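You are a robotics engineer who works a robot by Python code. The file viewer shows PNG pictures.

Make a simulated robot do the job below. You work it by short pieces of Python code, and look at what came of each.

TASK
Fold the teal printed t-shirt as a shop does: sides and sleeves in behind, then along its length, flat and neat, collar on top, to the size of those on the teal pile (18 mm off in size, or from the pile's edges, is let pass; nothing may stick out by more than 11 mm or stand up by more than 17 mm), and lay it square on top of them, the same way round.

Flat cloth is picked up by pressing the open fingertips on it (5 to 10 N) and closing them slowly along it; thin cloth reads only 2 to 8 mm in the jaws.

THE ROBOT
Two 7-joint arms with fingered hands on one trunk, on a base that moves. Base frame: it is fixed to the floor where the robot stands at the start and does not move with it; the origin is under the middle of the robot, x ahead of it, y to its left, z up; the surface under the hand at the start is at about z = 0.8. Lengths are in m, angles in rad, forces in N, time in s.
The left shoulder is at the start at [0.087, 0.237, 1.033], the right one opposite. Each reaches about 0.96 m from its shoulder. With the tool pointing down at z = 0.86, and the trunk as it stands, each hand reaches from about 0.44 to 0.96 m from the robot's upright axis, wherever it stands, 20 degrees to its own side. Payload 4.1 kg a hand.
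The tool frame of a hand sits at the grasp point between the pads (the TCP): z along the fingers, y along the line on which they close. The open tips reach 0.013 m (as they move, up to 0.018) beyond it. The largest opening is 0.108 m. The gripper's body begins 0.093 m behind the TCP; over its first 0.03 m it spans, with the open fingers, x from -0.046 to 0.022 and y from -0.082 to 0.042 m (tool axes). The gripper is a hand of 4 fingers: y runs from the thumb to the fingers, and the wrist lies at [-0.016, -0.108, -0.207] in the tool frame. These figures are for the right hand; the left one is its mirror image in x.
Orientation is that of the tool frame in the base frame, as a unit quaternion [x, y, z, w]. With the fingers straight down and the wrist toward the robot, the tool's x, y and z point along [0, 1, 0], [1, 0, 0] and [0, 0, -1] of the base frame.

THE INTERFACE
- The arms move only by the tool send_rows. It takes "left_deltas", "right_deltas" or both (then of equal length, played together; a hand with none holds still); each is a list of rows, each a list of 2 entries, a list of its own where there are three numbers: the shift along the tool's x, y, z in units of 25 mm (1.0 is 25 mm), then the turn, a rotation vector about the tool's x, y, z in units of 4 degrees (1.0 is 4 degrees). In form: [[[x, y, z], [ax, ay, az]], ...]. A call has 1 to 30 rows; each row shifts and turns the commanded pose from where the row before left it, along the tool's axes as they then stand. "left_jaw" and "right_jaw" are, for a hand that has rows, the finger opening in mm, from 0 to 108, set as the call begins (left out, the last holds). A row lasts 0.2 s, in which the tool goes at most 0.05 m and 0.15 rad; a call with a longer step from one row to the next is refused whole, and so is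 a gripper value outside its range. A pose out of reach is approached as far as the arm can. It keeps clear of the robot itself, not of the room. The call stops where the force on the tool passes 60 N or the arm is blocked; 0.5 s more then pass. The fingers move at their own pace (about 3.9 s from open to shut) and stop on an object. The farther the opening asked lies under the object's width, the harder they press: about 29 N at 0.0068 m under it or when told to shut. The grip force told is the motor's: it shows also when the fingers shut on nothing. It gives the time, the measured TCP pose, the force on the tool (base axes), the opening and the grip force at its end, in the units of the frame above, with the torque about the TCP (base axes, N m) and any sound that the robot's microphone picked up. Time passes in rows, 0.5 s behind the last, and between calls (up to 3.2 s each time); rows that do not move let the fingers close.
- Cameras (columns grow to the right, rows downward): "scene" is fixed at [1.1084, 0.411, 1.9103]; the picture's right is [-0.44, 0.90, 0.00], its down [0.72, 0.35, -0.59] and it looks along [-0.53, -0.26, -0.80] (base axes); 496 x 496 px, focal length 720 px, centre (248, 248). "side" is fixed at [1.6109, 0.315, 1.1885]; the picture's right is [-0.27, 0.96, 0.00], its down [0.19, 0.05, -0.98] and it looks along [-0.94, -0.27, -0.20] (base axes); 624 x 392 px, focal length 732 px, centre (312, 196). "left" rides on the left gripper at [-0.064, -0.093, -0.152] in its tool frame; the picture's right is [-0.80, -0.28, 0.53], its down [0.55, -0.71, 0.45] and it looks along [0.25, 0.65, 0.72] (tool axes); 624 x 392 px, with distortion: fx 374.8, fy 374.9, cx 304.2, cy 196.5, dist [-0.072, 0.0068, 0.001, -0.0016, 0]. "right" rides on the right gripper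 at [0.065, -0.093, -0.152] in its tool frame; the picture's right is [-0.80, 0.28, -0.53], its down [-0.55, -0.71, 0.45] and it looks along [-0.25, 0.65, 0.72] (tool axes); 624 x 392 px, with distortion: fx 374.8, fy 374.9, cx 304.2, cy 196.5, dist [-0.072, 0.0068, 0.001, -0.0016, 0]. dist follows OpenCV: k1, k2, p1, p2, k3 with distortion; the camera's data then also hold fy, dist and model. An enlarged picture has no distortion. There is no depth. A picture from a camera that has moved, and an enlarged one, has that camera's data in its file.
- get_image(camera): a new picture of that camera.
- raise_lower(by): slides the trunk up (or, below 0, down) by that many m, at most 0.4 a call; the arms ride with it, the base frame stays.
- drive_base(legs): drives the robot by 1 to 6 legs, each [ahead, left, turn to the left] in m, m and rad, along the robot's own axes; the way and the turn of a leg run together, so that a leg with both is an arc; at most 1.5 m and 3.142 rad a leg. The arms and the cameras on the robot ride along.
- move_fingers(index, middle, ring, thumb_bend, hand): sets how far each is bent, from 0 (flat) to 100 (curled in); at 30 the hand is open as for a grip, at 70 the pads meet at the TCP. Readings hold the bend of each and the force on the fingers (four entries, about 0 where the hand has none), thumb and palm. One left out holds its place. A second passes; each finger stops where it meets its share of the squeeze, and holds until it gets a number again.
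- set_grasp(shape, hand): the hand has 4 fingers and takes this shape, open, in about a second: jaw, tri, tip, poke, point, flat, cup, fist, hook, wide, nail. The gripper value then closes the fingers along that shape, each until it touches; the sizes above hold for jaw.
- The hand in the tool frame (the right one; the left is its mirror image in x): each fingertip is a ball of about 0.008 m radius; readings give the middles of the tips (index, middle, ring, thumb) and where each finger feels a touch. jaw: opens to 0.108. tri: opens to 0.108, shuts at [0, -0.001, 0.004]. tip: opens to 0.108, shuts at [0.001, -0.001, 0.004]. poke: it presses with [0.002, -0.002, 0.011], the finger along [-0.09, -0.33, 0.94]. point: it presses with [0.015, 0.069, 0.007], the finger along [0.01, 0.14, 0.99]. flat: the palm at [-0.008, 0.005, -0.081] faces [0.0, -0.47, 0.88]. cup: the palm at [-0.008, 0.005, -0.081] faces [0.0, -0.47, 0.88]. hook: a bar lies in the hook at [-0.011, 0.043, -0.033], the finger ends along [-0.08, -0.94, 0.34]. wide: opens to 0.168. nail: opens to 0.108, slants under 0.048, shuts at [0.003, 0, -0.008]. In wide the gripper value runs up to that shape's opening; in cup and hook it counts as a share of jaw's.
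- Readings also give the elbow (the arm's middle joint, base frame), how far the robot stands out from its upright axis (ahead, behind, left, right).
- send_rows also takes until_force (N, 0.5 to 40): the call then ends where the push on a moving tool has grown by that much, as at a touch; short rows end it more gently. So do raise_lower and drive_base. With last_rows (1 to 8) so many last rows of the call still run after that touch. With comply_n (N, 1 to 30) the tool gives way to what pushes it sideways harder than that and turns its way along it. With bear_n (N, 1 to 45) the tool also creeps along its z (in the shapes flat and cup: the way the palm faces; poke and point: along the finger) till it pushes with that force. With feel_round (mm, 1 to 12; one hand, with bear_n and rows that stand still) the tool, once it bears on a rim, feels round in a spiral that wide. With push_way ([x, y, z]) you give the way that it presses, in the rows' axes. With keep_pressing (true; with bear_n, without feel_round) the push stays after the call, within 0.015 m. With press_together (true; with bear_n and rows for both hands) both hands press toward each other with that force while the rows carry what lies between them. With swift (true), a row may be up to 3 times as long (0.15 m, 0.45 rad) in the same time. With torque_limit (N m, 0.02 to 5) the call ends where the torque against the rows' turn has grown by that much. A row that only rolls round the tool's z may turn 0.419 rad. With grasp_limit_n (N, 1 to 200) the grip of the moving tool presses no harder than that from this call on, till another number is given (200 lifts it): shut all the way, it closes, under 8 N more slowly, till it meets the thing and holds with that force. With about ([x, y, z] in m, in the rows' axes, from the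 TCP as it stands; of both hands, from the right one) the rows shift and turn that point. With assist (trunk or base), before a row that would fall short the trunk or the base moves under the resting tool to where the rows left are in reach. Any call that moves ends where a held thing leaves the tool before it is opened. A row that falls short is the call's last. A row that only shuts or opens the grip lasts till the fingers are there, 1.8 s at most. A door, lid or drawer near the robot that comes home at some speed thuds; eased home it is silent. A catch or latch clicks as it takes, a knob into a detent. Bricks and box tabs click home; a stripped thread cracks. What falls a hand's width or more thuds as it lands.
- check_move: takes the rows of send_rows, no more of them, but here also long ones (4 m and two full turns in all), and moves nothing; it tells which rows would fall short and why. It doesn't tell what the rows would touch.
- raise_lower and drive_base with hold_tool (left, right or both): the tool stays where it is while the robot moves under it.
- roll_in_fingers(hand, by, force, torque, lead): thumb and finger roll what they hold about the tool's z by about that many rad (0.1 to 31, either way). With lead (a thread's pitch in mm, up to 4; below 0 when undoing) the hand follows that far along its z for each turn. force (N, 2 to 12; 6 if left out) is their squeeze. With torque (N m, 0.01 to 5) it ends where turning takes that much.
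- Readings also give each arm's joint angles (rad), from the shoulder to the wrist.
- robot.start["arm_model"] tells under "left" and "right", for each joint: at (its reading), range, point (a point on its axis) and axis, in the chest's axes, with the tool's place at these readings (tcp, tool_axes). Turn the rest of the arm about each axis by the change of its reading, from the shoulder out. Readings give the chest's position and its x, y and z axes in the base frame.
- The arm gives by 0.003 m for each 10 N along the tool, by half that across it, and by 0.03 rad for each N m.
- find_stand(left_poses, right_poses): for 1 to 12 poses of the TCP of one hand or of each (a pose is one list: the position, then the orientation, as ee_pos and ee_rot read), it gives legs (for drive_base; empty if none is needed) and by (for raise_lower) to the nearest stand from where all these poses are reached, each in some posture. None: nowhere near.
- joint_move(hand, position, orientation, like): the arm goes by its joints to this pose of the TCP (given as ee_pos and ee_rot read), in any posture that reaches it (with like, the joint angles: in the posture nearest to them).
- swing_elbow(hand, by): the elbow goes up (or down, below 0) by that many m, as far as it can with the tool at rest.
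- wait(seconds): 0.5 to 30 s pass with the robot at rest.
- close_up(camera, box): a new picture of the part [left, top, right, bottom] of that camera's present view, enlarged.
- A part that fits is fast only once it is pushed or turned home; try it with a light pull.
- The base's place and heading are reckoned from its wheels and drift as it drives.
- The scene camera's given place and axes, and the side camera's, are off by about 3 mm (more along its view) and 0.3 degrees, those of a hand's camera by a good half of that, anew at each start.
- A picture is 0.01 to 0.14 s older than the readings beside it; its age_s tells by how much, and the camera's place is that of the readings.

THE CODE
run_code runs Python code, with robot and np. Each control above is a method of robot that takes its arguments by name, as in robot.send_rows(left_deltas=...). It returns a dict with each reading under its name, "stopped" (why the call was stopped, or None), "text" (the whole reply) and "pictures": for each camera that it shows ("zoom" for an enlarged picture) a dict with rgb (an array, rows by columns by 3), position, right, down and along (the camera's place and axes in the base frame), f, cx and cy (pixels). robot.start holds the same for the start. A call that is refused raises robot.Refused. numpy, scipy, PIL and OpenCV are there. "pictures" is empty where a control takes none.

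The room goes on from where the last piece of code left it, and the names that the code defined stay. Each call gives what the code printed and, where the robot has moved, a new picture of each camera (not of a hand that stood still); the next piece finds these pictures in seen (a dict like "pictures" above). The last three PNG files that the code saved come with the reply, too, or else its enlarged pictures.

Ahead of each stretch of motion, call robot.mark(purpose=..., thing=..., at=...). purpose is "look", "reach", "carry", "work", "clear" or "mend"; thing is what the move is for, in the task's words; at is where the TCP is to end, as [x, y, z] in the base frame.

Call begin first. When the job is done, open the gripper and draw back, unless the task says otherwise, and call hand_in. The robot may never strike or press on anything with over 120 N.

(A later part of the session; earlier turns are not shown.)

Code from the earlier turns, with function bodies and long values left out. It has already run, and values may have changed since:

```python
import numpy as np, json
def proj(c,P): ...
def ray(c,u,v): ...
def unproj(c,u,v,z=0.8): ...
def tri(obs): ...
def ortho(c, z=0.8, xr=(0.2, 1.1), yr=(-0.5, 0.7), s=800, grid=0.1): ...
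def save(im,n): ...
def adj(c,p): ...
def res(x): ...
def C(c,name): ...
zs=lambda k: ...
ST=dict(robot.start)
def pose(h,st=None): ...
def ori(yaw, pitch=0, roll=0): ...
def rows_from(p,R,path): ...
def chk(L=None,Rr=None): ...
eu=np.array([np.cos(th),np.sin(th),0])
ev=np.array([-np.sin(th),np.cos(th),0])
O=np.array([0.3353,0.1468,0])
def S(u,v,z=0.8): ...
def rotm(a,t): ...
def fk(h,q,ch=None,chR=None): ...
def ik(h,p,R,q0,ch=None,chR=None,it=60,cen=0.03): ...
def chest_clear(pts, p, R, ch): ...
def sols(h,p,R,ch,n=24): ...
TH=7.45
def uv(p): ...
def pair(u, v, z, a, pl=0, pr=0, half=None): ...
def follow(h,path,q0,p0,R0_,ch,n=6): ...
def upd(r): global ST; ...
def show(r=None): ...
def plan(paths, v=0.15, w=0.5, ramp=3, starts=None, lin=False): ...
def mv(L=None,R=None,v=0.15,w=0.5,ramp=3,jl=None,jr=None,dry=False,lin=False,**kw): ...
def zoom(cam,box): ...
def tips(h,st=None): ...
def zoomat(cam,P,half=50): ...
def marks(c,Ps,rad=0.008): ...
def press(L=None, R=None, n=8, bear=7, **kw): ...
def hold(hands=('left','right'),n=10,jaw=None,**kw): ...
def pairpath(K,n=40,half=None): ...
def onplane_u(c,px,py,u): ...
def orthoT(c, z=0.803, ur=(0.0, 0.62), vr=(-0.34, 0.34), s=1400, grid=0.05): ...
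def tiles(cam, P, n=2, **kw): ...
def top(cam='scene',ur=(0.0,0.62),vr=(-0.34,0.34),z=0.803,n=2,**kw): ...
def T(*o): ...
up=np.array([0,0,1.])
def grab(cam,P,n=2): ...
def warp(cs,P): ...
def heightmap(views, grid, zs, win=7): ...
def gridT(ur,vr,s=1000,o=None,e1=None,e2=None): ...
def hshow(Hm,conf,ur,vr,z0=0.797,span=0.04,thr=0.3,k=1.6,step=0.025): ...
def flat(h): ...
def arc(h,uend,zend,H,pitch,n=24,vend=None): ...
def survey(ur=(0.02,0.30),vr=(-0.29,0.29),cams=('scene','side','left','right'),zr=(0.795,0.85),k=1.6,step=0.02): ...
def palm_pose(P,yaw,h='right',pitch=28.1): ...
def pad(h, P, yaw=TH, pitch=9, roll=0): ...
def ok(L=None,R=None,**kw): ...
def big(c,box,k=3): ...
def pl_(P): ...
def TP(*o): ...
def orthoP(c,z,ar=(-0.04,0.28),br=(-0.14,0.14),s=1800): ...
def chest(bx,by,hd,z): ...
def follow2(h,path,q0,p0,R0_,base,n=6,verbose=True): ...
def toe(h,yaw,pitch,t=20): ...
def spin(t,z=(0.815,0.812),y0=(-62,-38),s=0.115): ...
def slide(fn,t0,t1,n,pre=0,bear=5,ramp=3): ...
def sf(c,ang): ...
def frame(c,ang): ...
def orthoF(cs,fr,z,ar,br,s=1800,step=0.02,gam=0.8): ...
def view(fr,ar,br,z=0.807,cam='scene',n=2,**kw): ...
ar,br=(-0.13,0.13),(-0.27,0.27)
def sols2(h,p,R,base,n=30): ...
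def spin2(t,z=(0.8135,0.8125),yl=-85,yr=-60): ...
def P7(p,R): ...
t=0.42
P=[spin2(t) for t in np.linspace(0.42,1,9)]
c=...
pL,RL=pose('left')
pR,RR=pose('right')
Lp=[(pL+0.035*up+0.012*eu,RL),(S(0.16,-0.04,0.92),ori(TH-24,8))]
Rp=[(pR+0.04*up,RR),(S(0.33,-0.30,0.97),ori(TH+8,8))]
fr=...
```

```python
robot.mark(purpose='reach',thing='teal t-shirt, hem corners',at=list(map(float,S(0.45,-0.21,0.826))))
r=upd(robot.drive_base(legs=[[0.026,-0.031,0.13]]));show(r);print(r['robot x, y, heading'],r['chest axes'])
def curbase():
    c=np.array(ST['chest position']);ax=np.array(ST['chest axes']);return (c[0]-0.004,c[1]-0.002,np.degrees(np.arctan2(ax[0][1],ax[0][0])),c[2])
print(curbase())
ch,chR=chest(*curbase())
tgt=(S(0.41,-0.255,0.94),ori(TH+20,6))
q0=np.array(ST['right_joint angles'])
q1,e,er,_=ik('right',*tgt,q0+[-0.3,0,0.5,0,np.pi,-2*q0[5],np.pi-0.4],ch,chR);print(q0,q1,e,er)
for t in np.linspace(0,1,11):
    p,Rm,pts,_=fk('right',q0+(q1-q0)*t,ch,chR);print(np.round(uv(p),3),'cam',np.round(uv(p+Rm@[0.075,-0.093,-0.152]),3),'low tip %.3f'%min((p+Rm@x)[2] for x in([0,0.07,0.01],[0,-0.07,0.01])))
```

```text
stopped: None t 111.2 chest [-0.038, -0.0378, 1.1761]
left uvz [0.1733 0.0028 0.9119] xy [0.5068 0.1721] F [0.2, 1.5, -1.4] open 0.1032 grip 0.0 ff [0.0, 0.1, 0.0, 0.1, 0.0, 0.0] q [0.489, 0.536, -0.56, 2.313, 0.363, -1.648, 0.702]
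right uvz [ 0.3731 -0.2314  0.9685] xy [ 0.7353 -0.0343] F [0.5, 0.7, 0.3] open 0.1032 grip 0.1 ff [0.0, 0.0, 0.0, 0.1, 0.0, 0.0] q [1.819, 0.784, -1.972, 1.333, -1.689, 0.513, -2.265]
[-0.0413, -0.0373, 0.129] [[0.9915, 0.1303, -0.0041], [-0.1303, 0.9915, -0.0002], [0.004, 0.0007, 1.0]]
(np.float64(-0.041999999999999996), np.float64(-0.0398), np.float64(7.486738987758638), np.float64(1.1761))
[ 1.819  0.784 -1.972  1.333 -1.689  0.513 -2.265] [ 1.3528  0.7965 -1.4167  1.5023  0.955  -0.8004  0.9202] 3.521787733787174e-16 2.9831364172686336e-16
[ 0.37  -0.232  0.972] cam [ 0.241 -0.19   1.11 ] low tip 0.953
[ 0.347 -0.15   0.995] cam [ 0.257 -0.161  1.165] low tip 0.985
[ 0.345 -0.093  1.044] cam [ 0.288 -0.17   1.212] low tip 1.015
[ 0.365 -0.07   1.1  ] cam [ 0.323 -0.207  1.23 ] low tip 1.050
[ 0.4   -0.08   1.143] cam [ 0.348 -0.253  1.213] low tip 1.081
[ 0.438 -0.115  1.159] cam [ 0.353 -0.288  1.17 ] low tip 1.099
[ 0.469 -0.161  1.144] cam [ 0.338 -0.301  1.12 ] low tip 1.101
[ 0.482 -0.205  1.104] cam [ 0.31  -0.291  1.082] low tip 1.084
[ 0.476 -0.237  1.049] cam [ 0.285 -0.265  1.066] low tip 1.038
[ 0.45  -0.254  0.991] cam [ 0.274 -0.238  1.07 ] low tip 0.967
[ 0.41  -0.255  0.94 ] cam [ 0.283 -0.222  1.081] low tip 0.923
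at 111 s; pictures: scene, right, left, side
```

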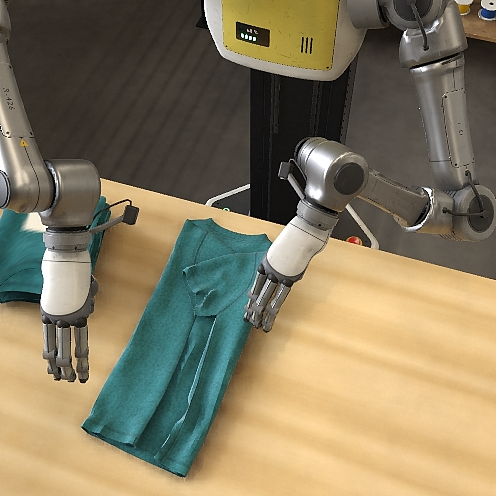

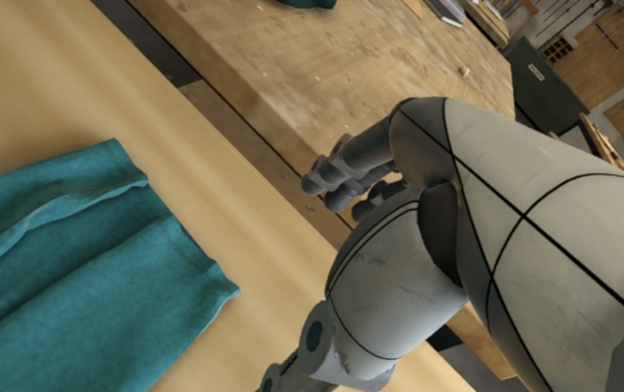

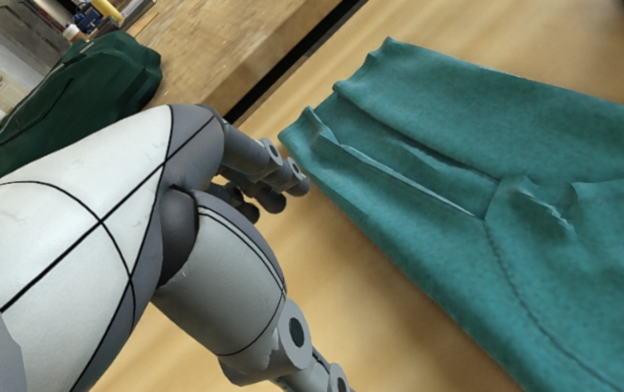

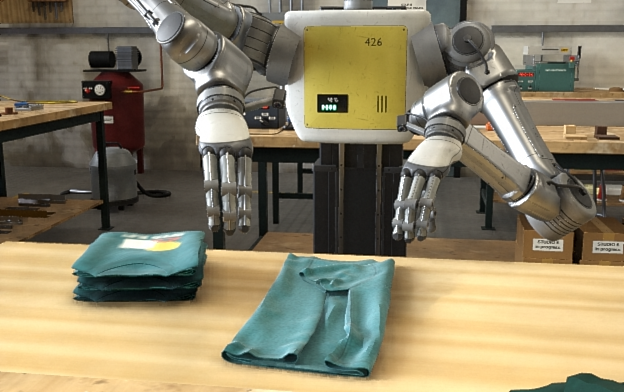

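```python
frT=(O,eu,ev)
ims=[]
for cam,n in(('scene',1),('left',2),('right',2)):
    im,m=view(frT,(0.33,0.50),(-0.26,-0.02),z=0.806,cam=cam,n=n,s=2400,step=0.02);ims.append(im)
save(np.vstack([np.hstack(ims[:2]),np.hstack([ims[2],view(frT,(-0.06,0.11),(-0.26,-0.02),z=0.803,n=1,s=2400)[0]])]),'a.png')
z1=zoomat('scene',pose('left')[0],50);z2=zoomat('scene',pose('right')[0],50)
save(np.hstack([marks(z2,tips('right')),marks(z1,tips('left'))]),'b.png')
z3=zoomat('side',pose('left')[0],40);z4=zoomat('side',pose('right')[0],40)
save(np.vstack([marks(z4,tips('right')),marks(z3,tips('left'))]),'c.png')
```

```text
at 111 s; pictures: a.png, b.png, c.png
```

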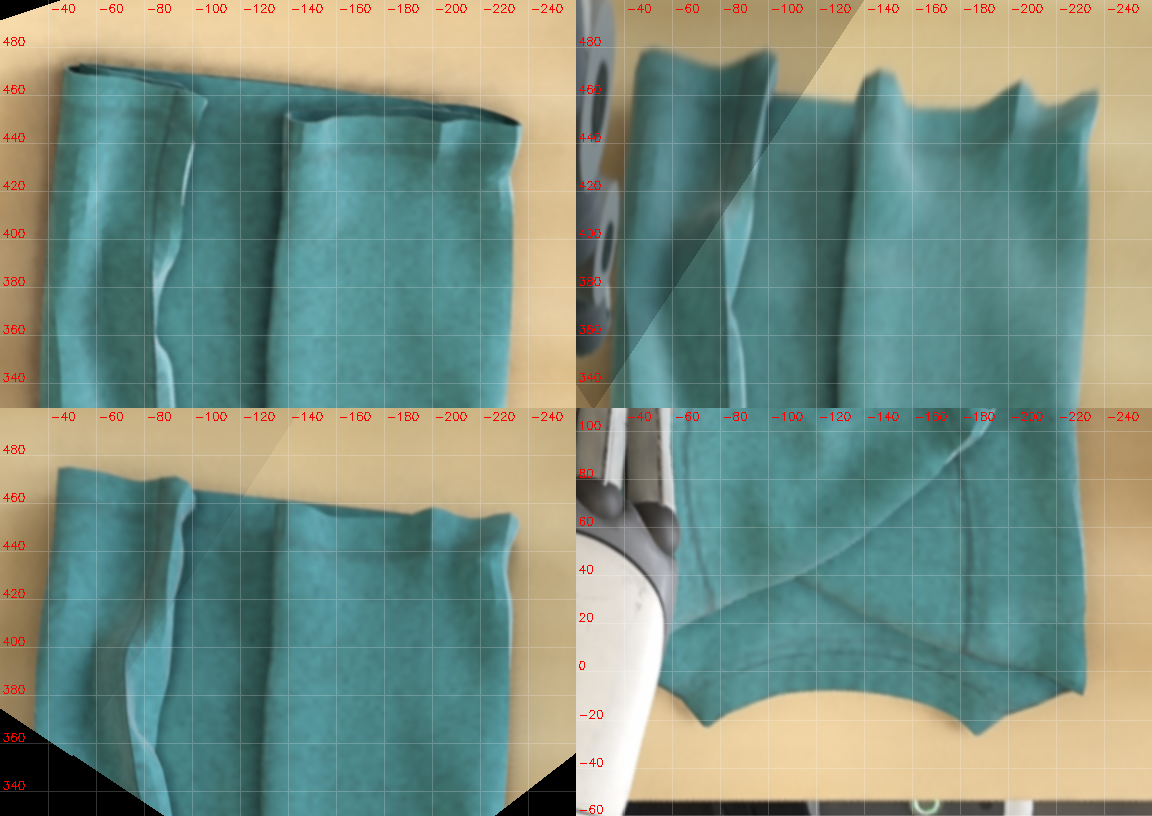

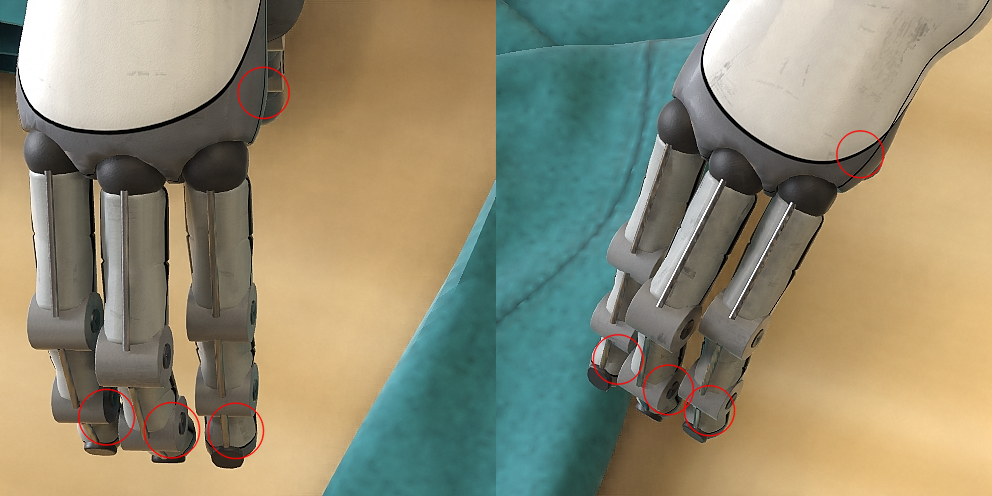

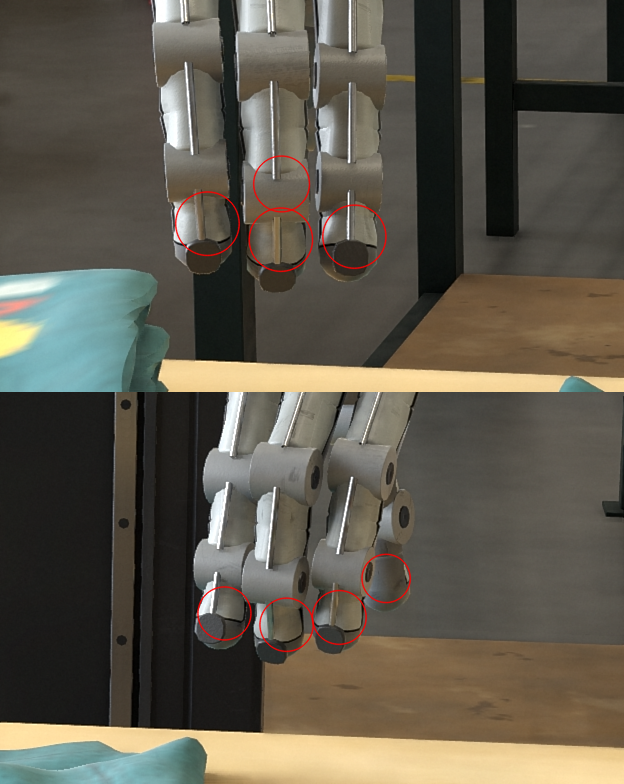

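```python
tgt=(S(0.395,-0.225,0.94),toe('right',TH+4,3,7))
q0=np.array(ST['right_joint angles'])
q1,e,er,_=ik('right',*tgt,q0+[-0.3,0,0.5,0,np.pi,-2*q0[5],np.pi-0.4],ch,chR);print(q1,e,er)
try:
    r=upd(robot.joint_move(hand='right',position=[float(x) for x in tgt[0]],orientation=[float(x) for x in tgt[1].as_quat()],like=[float(x) for x in q1]));show(r)
except robot.Refused as e: print('refused',e)
```

```text
[ 1.35    0.7461 -1.3917  1.5409  0.885  -0.9678  1.2848] 3.009432764406106e-16 4.884757023390792e-16
stopped: None t 115.8 chest [-0.0377, -0.0378, 1.1755]
left uvz [0.1736 0.0028 0.9114] xy [0.5071 0.1721] F [0.8, -0.1, -0.4] open 0.1032 grip 0.1 ff [0.0, 0.0, 0.0, 0.0, 0.0, 0.0] q [0.489, 0.538, -0.562, 2.313, 0.365, -1.648, 0.702]
right uvz [ 0.3948 -0.2261  0.9396] xy [ 0.7561 -0.0262] F [-0.4, -0.1, -1.1] open 0.1032 grip 0.0 ff [0.0, 0.1, 0.0, 0.1, 0.1, 0.0] q [1.318, 0.749, -1.335, 1.562, 0.862, -1.007, 1.265]
at 116 s; pictures: scene, right, side
```

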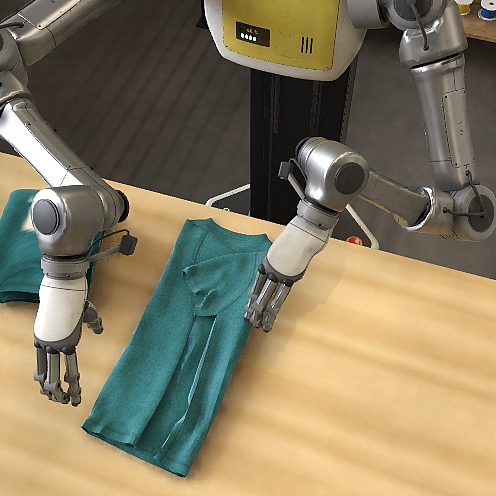

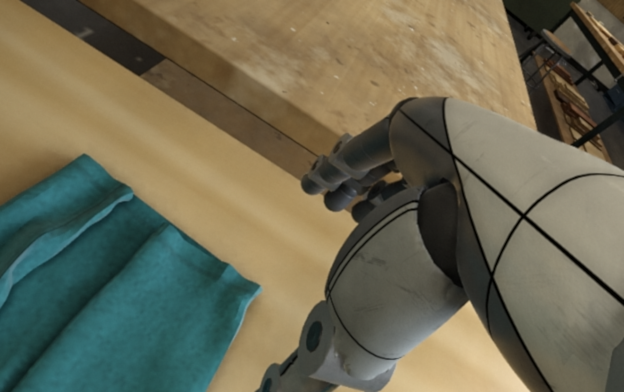

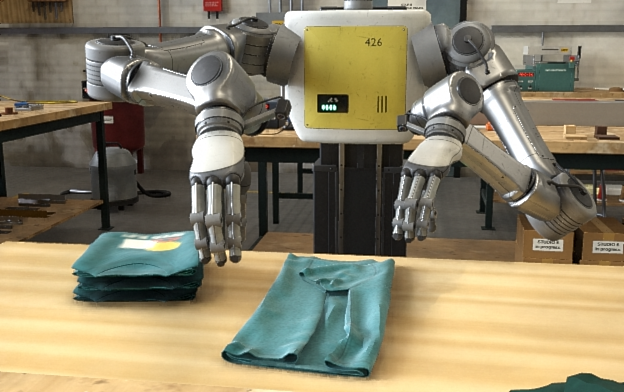

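```python
oL=toe('left',TH-3-10,1,7);oR=toe('right',TH-3+10,1,7)
gL=(S(0.426,-0.071,0.832),oL);gR=(S(0.419,-0.211,0.832),oR)
Lp=[(S(0.39,-0.06,0.885),oL),gL];Rp=[(S(0.415,-0.215,0.89),oR),gR]
if ok(Lp,Rp,v=0.16,w=0.5):
    robot.mark(purpose='reach',thing='teal t-shirt, hem corners',at=list(map(float,gL[0])))
    r=mv(Lp,Rp,v=0.16,w=0.5,jl=38,jr=38)
    for h in('left','right'): print(np.array([uv(p) for p in tips(h)]))
    zl=zoom('left',[190,160,470,392]);zr=zoom('right',[154,160,434,392])
    save(np.vstack([marks(zl,flat('left'),0.003),marks(zr,flat('right'),0.003)]),'a.png')
```

```text
13 rows; every row is in reach
stopped: None t 118.8 chest [-0.0364, -0.038, 1.1751]
left uvz [ 0.4263 -0.0708  0.8324] xy [0.7672 0.1319] F [1.9, -0.9, 0.0] open 0.0384 grip 0.1 ff [0.0, 0.1, 0.0, 0.1, 0.0, 0.0] q [0.946, 0.258, -0.59, 1.134, 0.534, -1.131, 0.51]
right uvz [ 0.4197 -0.21    0.8327] xy [ 0.7787 -0.007 ] F [0.4, 0.7, 1.2] open 0.0389 grip 0.0 ff [0.0, 0.0, 0.0, 0.0, 0.0, 0.0] q [1.229, 0.583, -1.389, 1.283, 0.848, -0.827, 1.15]
left err mm [0.3 0.3 0.4] deg 0.2
right err mm [0.6 1.1 0.7] deg 0.04
[[ 0.4492 -0.0856  0.8302]
 [ 0.4549 -0.0671  0.8269]
 [ 0.4597 -0.051   0.8295]
 [ 0.3992 -0.0625  0.8287]]
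[[ 0.4452 -0.1987  0.8298]
 [ 0.4472 -0.2162  0.8277]
 [ 0.4504 -0.2348  0.8304]
 [ 0.3937 -0.2154  0.8287]]
at 119 s; pictures: scene, right, left, side, a.png
```

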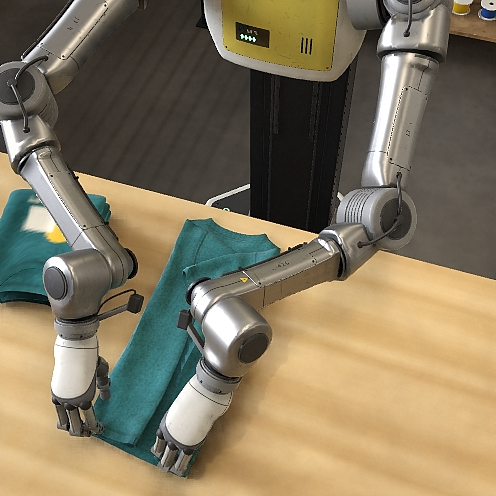

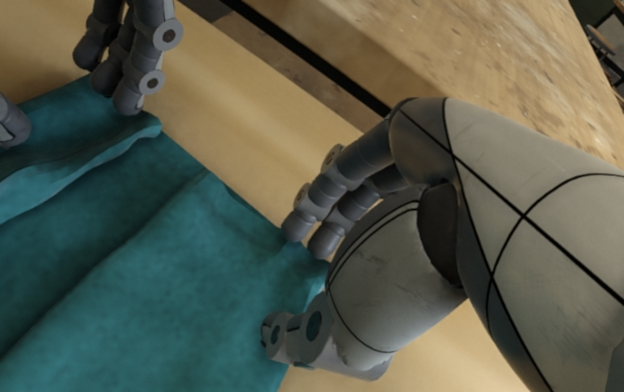

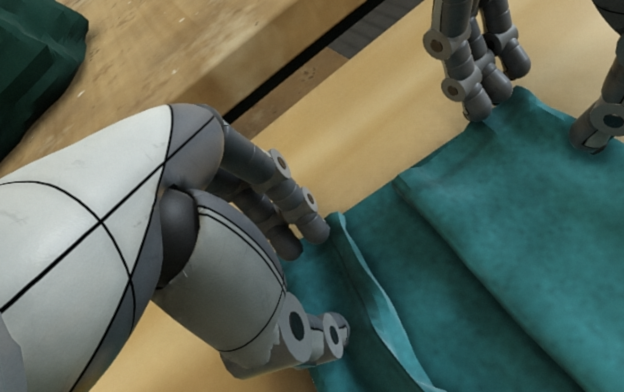

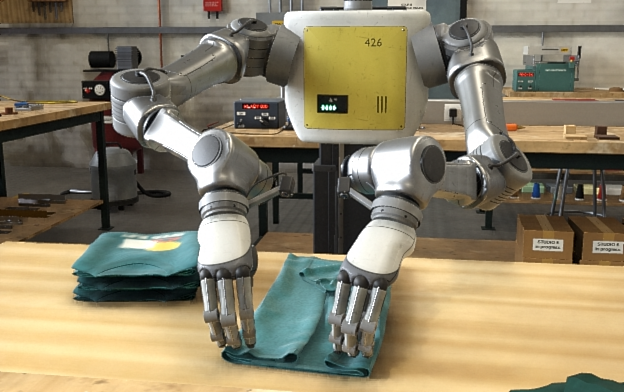

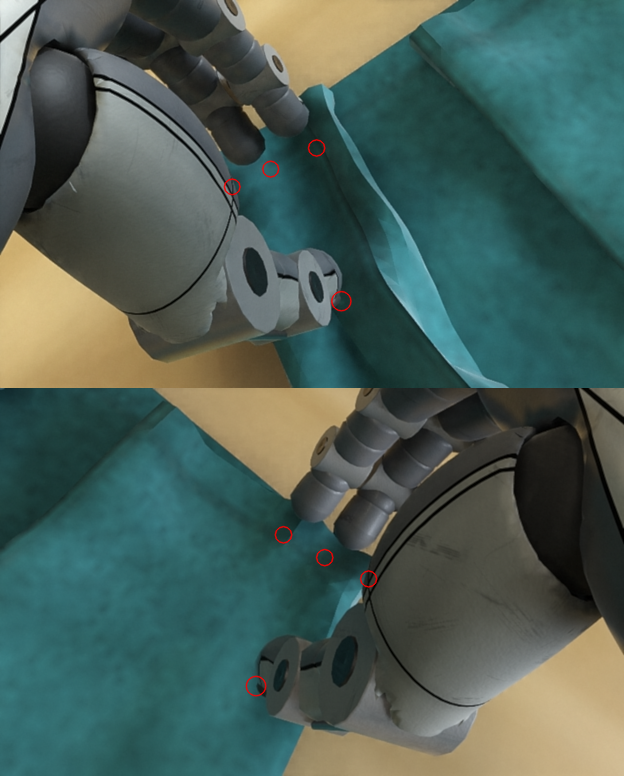

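```python
r=press((S(0.426,-0.071,0.823),oL),(S(0.420,-0.211,0.823),oR),n=5,bear=7)
r=hold(n=9,jaw=0,bear_n=7)
print(ST['left_fingertips'],ST['right_fingertips'])
zl=zoom('left',[250,60,624,330]);zs_=zoom('side',[205,290,367,392])
save(np.vstack([zl['rgb'],zs_['rgb']]),'b.png');save(view(frT,(-0.06,0.5),(-0.28,0.0),z=0.806,s=1500)[0],'a.png')
```

```text
stopped: None t 120.9 chest [-0.0391, -0.0384, 1.1751]
left uvz [ 0.4257 -0.0728  0.8155] xy [0.7668 0.1298] F [-1.6, 1.3, 8.6] open 0.0355 grip 0.1 ff [0.0, 0.0, 0.0, 0.1, 0.0, 0.0] q [0.932, 0.243, -0.597, 1.096, 0.522, -1.08, 0.499]
right uvz [ 0.42   -0.2105  0.8169] xy [ 0.7791 -0.0075] F [-1.0, 1.0, 6.6] open 0.0394 grip 0.0 ff [0.0, 0.0, 0.0, 0.0, 0.0, 0.1] q [1.204, 0.56, -1.393, 1.243, 0.827, -0.801, 1.145]
stopped: None t 125.0 chest [-0.0391, -0.0385, 1.1751]
left uvz [ 0.4254 -0.0738  0.8154] xy [0.7667 0.1288] F [-1.5, -0.7, 6.2] open 0.0 grip 28.7 ff [0.0, 0.0, 0.0, 0.0, 0.0, 0.0] q [0.93, 0.243, -0.595, 1.098, 0.525, -1.079, 0.499]
right uvz [ 0.42   -0.2097  0.8175] xy [ 0.7789 -0.0067] F [-1.0, 1.1, 7.9] open 0.0 grip 28.7 ff [0.0, 0.1, 0.0, 0.1, 0.0, 0.0] q [1.206, 0.56, -1.389, 1.243, 0.831, -0.801, 1.141]
[[-0.0092, 0.004, 0.0047], [0.0078, 0.007, 0.004], [0.0287, 0.0001, -0.0002], [-0.001, -0.01, 0.0038]] [[0.0096, 0.0049, 0.0057], [-0.0111, 0.0078, 0.004], [-0.0278, 0.0005, 0.0016], [0.0011, -0.0097, 0.003]]
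at 125 s; pictures: scene, right, left, side, b.png, a.png
```

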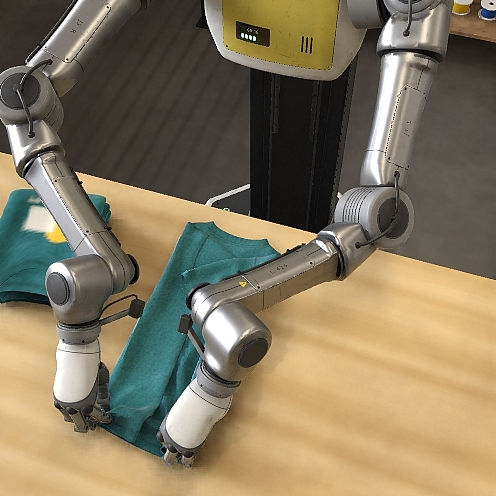

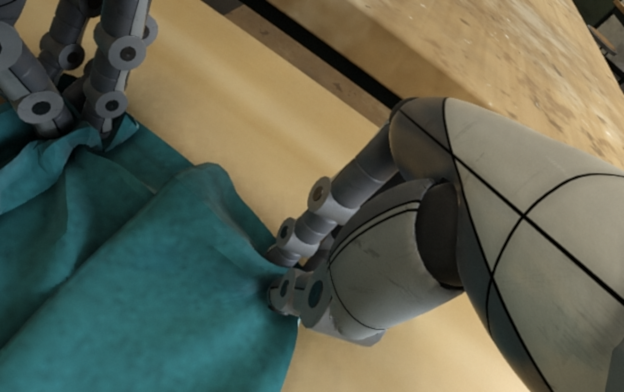

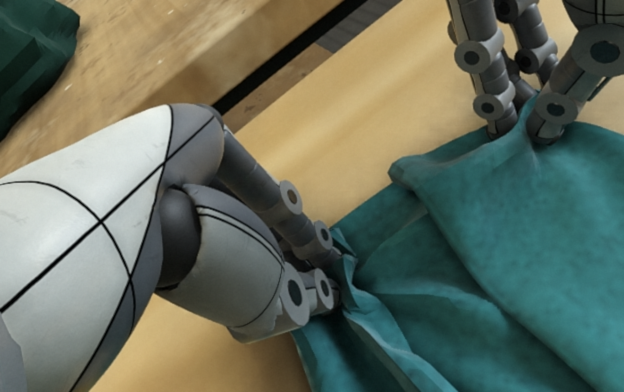

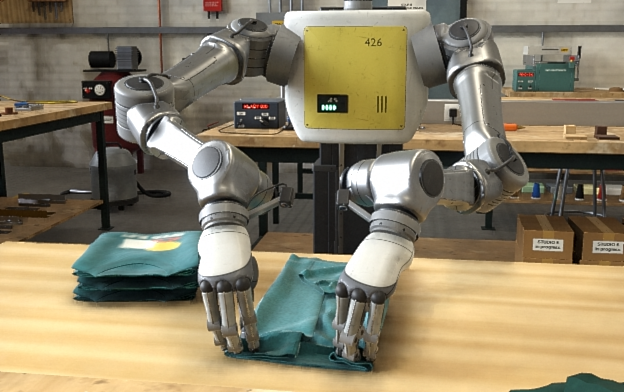

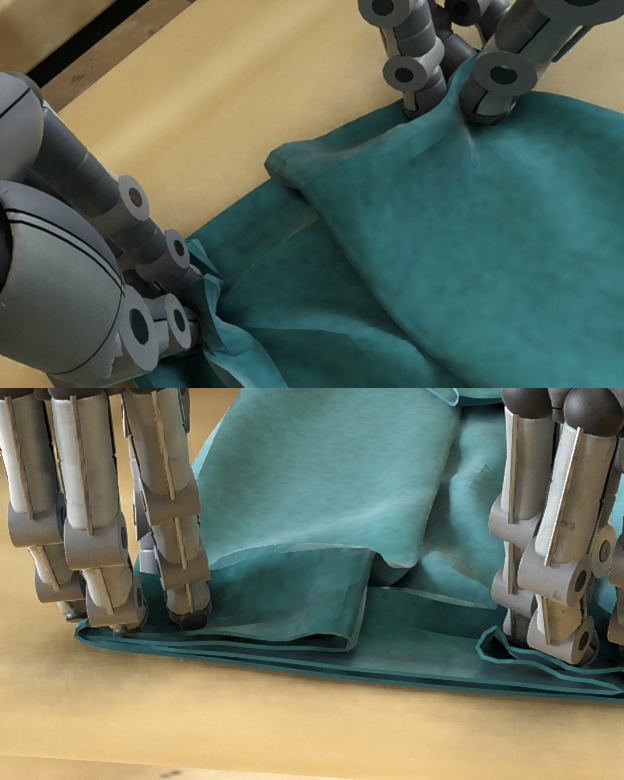

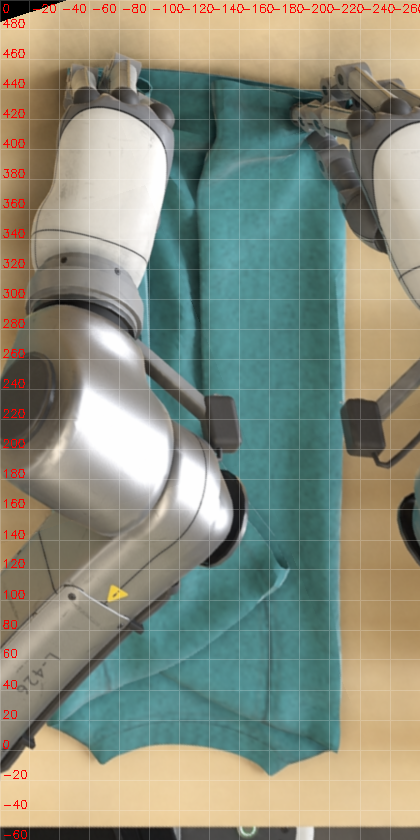

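```python
def arc3(h,p0,p1,H,pitch0,pitch1,yaw0,yaw1,n=30,t=7):
    out=[]
    for s in np.linspace(0,1,n+1)[1:]:
        f=np.pi*s;c=(1-np.cos(f))/2;q=np.array(p0)+(np.array(p1)-np.array(p0))*c;k=3*s*s-2*s**3
        out.append((S(q[0],q[1],q[2]+H*np.sin(f)),toe(h,yaw0+(yaw1-yaw0)*k,pitch0+(pitch1-pitch0)*k,t)))
    return out
pL=uv(pose('left')[0]);pR=uv(pose('right')[0])
for pe in(35,25):
    Lp=arc3('left',pL,(0.045,-0.061,0.846),0.165,1,pe,TH-13,TH-7);Rp=arc3('right',pR,(0.042,-0.197,0.846),0.165,1,pe,TH+7,TH+5)
    ok(Lp,Rp,v=0.125,w=0.5,lin=True)
b=curbase()
for dz in(0,0.08):
  for h,P in(('left',Lp),('right',Rp)):
    print(h,dz);follow2(h,P[4::5],ST[h+'_joint angles'],*pose(h),(b[0],b[1],b[2],b[3]+dz))
```

```text
26 rows; every row is in reach
26 rows; every row is in reach
left 0
   [ 0.97  0.37 -0.66  1.37  0.59 -1.24  0.65] err 0.000 mar 0.77 j6 el [0.33 0.31 1.  ] wr [0.63 0.18 1.1 ] clr 0.17
   [ 0.95  0.56 -0.76  1.79  0.59 -1.37  0.93] err 0.000 mar 0.64 j6 el [0.31 0.38 1.02] wr [0.54 0.17 1.15] clr 0.20
   [ 0.95  0.76 -0.92  2.19  0.5  -1.45  1.26] err 0.000 mar 0.32 j4 el [0.28 0.44 1.04] wr [0.43 0.16 1.17] clr 0.23
   [ 0.89  0.84 -1.12  2.49  0.22 -1.58  1.5 ] err 0.000 mar 0.02 j4 el [0.26 0.46 1.04] wr [0.32 0.15 1.14] clr 0.15
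   [ 0.56  0.7  -1.19  2.51 -0.23 -1.66  1.35] err 0.035 mar 0.00 j4 el [0.18 0.44 0.93] wr [0.25 0.13 1.06] clr 0.08
   [ 0.18  0.59 -1.11  2.42 -0.52 -1.37  1.18] err 0.021 mar 0.10 j4 el [0.06 0.4  0.85] wr [0.2  0.13 0.98] clr 0.04
right 0
   [ 1.22  0.66 -1.26  1.47  0.81 -0.99  1.17] err 0.000 mar 1.02 j6 el [ 0.44 -0.35  1.11] wr [ 0.65 -0.08  1.1 ] clr 0.21
   [ 1.21  0.8  -1.2   1.85  0.69 -1.18  1.35] err 0.000 mar 0.66 j4 el [ 0.43 -0.4   1.13] wr [ 0.57 -0.09  1.16] clr 0.22
   [ 1.17  0.9  -1.22  2.22  0.52 -1.37  1.57] err 0.000 mar 0.29 j4 el [ 0.41 -0.44  1.13] wr [ 0.45 -0.1   1.17] clr 0.23
   [ 1.08  0.88 -1.33  2.5   0.23 -1.6   1.72] err 0.000 mar 0.01 j4 el [ 0.4  -0.44  1.09] wr [ 0.34 -0.11  1.14] clr 0.17
   [ 0.68  0.68 -1.32  2.51 -0.24 -1.76  1.49] err 0.030 mar 0.00 j4 el [ 0.33 -0.43  0.95] wr [ 0.27 -0.11  1.06] clr 0.10
   [ 0.21  0.53 -1.16  2.4  -0.57 -1.45  1.21] err 0.012 mar 0.12 j4 el [ 0.18 -0.42  0.84] wr [ 0.23 -0.12  0.98] clr 0.06
left 0.08
   [ 0.88  0.32 -0.68  1.26  0.52 -1.1   0.62] err 0.000 mar 0.72 j2 el [0.31 0.3  1.04] wr [0.63 0.18 1.1 ] clr 0.15
   [ 0.8   0.47 -0.74  1.71  0.45 -1.27  0.85] err 0.000 mar 0.73 j6 el [0.28 0.36 1.04] wr [0.54 0.17 1.15] clr 0.18
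   [ 0.71  0.61 -0.85  2.11  0.29 -1.4   1.1 ] err 0.000 mar 0.40 j4 el [0.24 0.41 1.03] wr [0.43 0.16 1.17] clr 0.20
   [ 0.55  0.65 -0.99  2.37 -0.02 -1.49  1.23] err 0.000 mar 0.15 j4 el [0.19 0.43 1.  ] wr [0.32 0.15 1.14] clr 0.15
   [ 0.25  0.59 -1.06  2.39 -0.41 -1.38  1.17] err 0.000 mar 0.13 j4 el [0.08 0.4  0.94] wr [0.23 0.14 1.07] clr 0.07
   [ 0.01  0.54 -1.04  2.2  -0.64 -1.09  1.21] err 0.000 mar 0.31 j4 el [-0.01  0.38  0.91] wr [0.2  0.13 0.98] clr 0.09
right 0.08
   [ 1.11  0.58 -1.27  1.36  0.69 -0.9   1.17] err 0.000 mar 0.98 j2 el [ 0.43 -0.34  1.14] wr [ 0.65 -0.08  1.1 ] clr 0.20
   [ 1.05  0.72 -1.18  1.77  0.53 -1.12  1.32] err 0.000 mar 0.74 j4 el [ 0.41 -0.39  1.14] wr [ 0.57 -0.09  1.16] clr 0.21
   [ 0.95  0.8  -1.18  2.14  0.32 -1.34  1.49] err 0.000 mar 0.37 j4 el [ 0.39 -0.43  1.12] wr [ 0.45 -0.1   1.17] clr 0.22
   [ 0.76  0.76 -1.25  2.38 -0.02 -1.54  1.54] err 0.000 mar 0.14 j4 el [ 0.35 -0.44  1.06] wr [ 0.34 -0.11  1.14] clr 0.17
   [ 0.39  0.63 -1.24  2.38 -0.44 -1.5   1.37] err 0.000 mar 0.14 j4 el [ 0.24 -0.44  0.96] wr [ 0.26 -0.12  1.07] clr 0.09
   [ 0.09  0.54 -1.14  2.19 -0.68 -1.2   1.31] err 0.000 mar 0.33 j4 el [ 0.13 -0.43  0.92] wr [ 0.23 -0.12  0.98] clr 0.10
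at 125 s; pictures: scene, side
```

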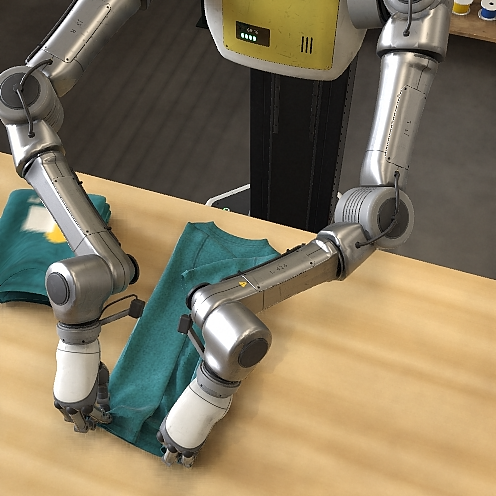

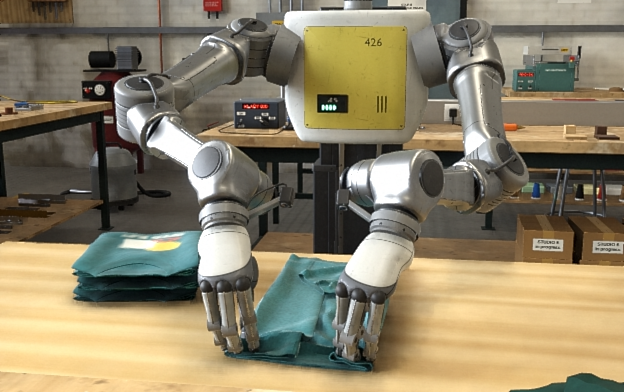

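```python
def foldpose(h,s):
    p0={'left':(0.4254,-0.0738,0.8154),'right':(0.42,-0.2097,0.8175)}[h];p1={'left':(0.045,-0.061,0.846),'right':(0.042,-0.197,0.846)}[h]
    y0,y1={'left':(TH-13,TH-7),'right':(TH+7,TH+5)}[h]
    f=np.pi*s;c=(1-np.cos(f))/2;q=np.array(p0)+(np.array(p1)-np.array(p0))*c;k=3*s*s-2*s**3
    return S(q[0],q[1],q[2]+0.168*np.sin(f)),toe(h,y0+(y1-y0)*k,1+34*k,7)
ss=np.linspace(0,0.40,13)[1:]
Lp=[foldpose('left',s) for s in ss];Rp=[foldpose('right',s) for s in ss]
robot.mark(purpose='work',thing='teal t-shirt, fold the hem half up to the shoulders',at=list(map(float,foldpose('left',1)[0])))
r=mv(Lp,Rp,v=0.11,w=0.5,lin=True)
z7=zoom('side',[190,170,470,346]);z8=zoom('scene',[90,200,330,440])
save(z7['rgb'],'a.png');save(z8['rgb'],'b.png')
```

```text
stopped: None t 129.0 chest [-0.0374, -0.0383, 1.1758]
left uvz [ 0.2954 -0.0688  0.9818] xy [0.6371 0.1169] F [1.7, 0.6, -2.1] open 0.0 grip 28.7 ff [0.0, 0.0, 0.0, 0.0, 0.0, 0.0] q [0.77, 0.368, -0.522, 1.955, 0.347, -1.555, 0.75]
right uvz [ 0.2887 -0.205   0.9826] xy [ 0.6481 -0.019 ] F [-0.8, 0.8, -0.9] open 0.0 grip 28.7 ff [0.0, 0.1, 0.1, 0.0, 0.1, 0.0] q [1.227, 0.881, -1.281, 2.049, 0.548, -1.211, 1.524]
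left err mm [ 1.3  0.8 -3.9] deg 0.55
right err mm [-0.8  0.3 -4.5] deg 0.39
at 129 s; pictures: scene, right, left, side, a.png, b.png
```

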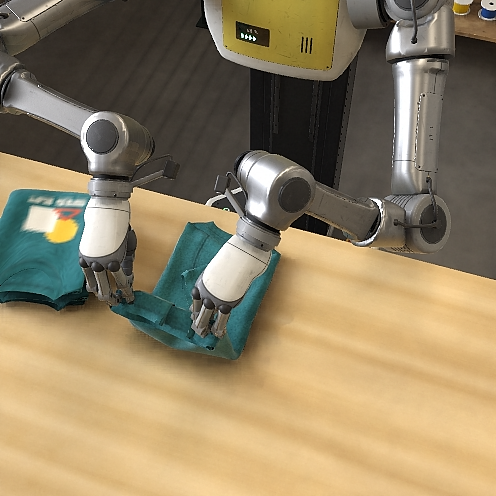

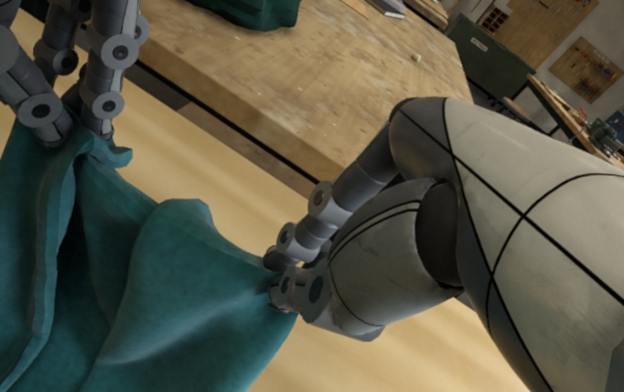

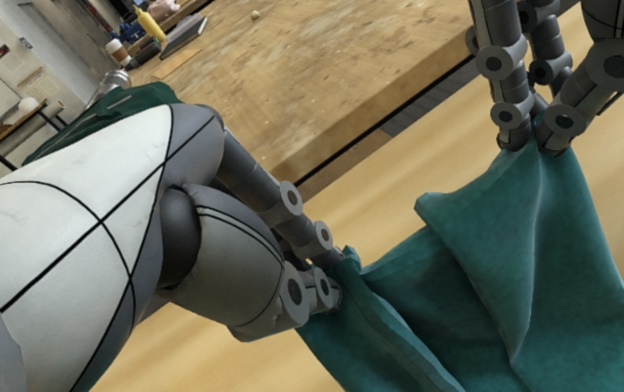

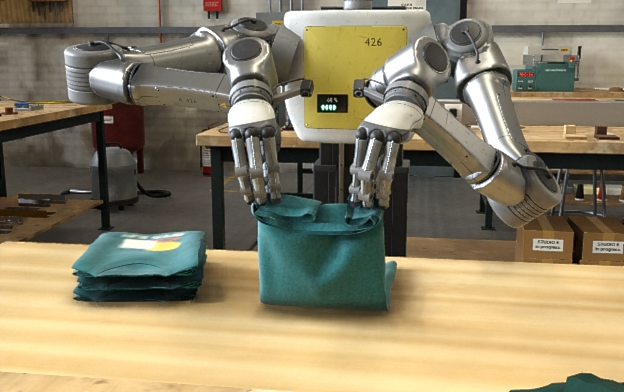

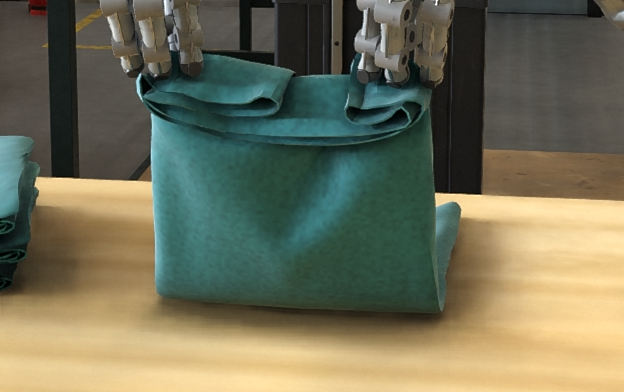

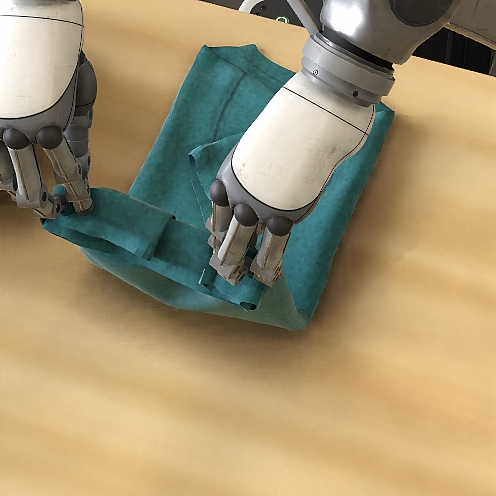

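```python
r=upd(robot.drive_base(legs=[[-0.12,0,0]]));show(r);print(r['robot x, y, heading'])
ss=np.linspace(0.62,1,13)[1:]
Lp=[foldpose('left',s) for s in ss];Rp=[foldpose('right',s) for s in ss]
print(uv(foldpose('left',0.6)[0]))
ok(Lp,Rp,v=0.09,w=0.5,lin=True)
b=curbase()
for h,P in(('left',Lp),('right',Rp)):
    print(h);follow2(h,P[3::4],ST[h+'_joint angles'],*pose(h),b)
z7=zoom('side',[190,170,470,346]);save(z7['rgb'],'a.png')
```

```text
stopped: None t 131.1 chest [-0.1546, -0.0534, 1.1758]
left uvz [ 0.1772 -0.0683  0.9812] xy [0.5199 0.1021] F [1.3, 0.2, -1.5] open 0.0 grip 28.8 ff [0.0, 0.0, 0.1, 0.1, 0.0, 0.0] q [0.77, 0.368, -0.524, 1.955, 0.347, -1.555, 0.75]
right uvz [ 0.1714 -0.2045  0.982 ] xy [ 0.5318 -0.0337] F [-1.3, 0.9, -0.3] open 0.0 grip 29.1 ff [0.0, 0.0, 0.0, 0.1, 0.0, 0.0] q [1.223, 0.881, -1.281, 2.047, 0.539, -1.206, 1.525]
[-0.1613, -0.048, 0.132]
[ 0.1764 -0.0654  0.9952]
16 rows; every row is in reach
left
   [ 0.52  0.47 -0.73  2.22 -0.08 -1.36  0.95] err 0.000 mar 0.29 j4 el [0.08 0.35 0.89] wr [0.25 0.14 1.09] clr 0.18
   [ 0.32  0.45 -0.8   2.24 -0.34 -1.21  0.98] err 0.000 mar 0.27 j4 el [0.01 0.35 0.85] wr [0.2  0.13 1.02] clr 0.13
   [ 0.17  0.43 -0.82  2.13 -0.51 -1.    1.05] err 0.000 mar 0.39 j4 el [-0.05  0.34  0.83] wr [0.18 0.13 0.95] clr 0.13
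right
   [ 0.94  0.82 -1.28  2.25 -0.06 -1.39  1.62] err 0.000 mar 0.26 j4 el [ 0.27 -0.46  1.04] wr [ 0.28 -0.12  1.09] clr 0.22
   [ 0.64  0.71 -1.21  2.24 -0.36 -1.37  1.5 ] err 0.000 mar 0.27 j4 el [ 0.21 -0.45  0.95] wr [ 0.23 -0.13  1.02] clr 0.17
   [ 0.39  0.6  -1.11  2.12 -0.57 -1.19  1.42] err 0.000 mar 0.40 j4 el [ 0.13 -0.44  0.88] wr [ 0.21 -0.13  0.95] clr 0.16
at 132 s; pictures: scene, right, left, side, a.png
```

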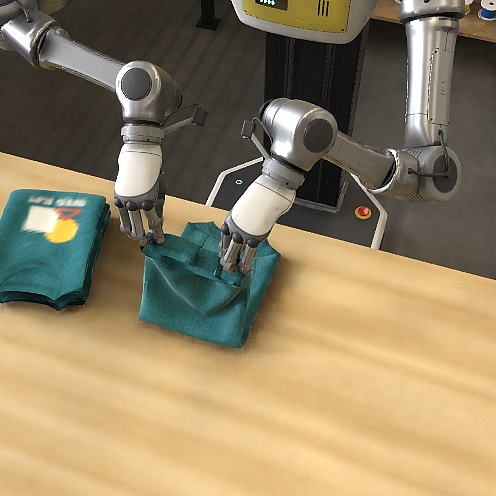

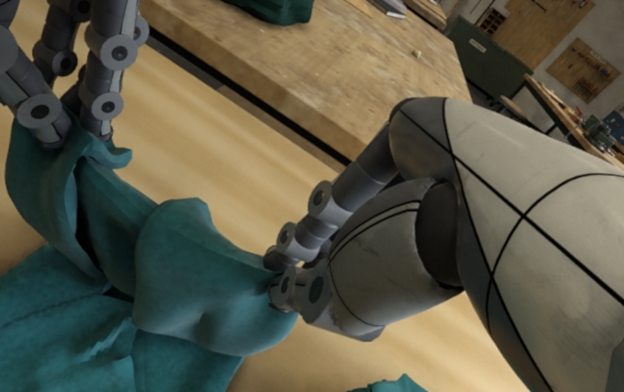

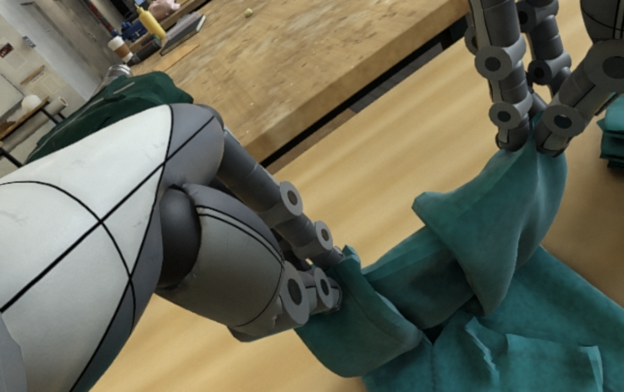

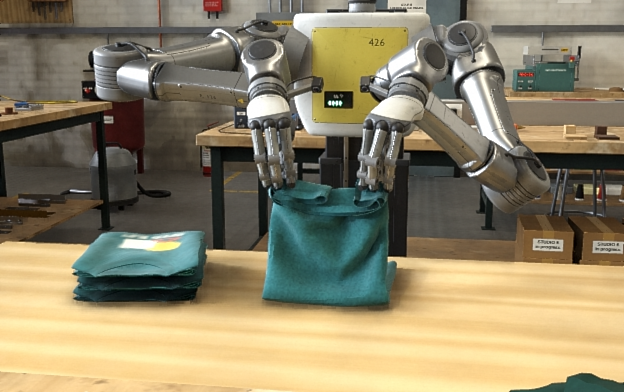

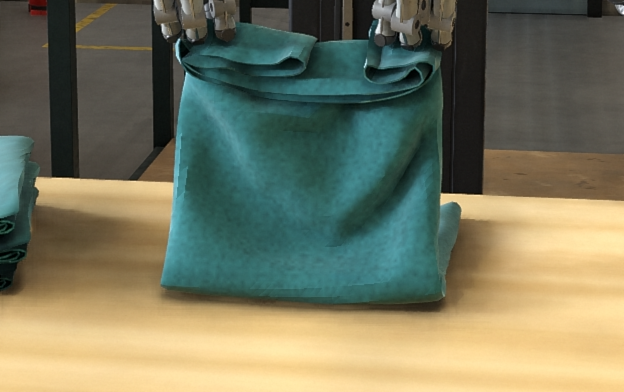

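```python
im0=view(frT,(-0.06,0.32),(-0.28,0.0),z=0.81,s=1800)[0]
r=mv(Lp,Rp,v=0.09,w=0.5,lin=True)
im1=view(frT,(-0.06,0.32),(-0.28,0.0),z=0.812,s=1800)[0]
z7=zoom('side',[240,215,420,328]);save(np.hstack([im0,im1]),'a.png');save(z7['rgb'],'b.png')
```

```text
stopped: None t 135.2 chest [-0.157, -0.0537, 1.1757]
left uvz [ 0.0446 -0.0611  0.8466] xy [0.3874 0.092 ] F [0.5, -0.5, -0.2] open 0.0 grip 29.5 ff [0.1, 0.0, 0.1, 0.0, 0.0, 0.1] q [0.117, 0.358, -0.763, 2.133, -0.497, -0.97, 0.939]
right uvz [ 0.0409 -0.1962  0.846 ] xy [ 0.4013 -0.0424] F [-1.3, -0.9, 1.4] open 0.0 grip 28.6 ff [0.1, 0.0, 0.0, 0.1, 0.1, 0.0] q [0.77, 0.777, -1.543, 2.147, -0.522, -1.379, 1.843]
left err mm [-0.4 -0.1  0.6] deg 0.11
right err mm [-1.2  0.7  0. ] deg 0.3
at 135 s; pictures: scene, right, left, side, a.png, b.png
```

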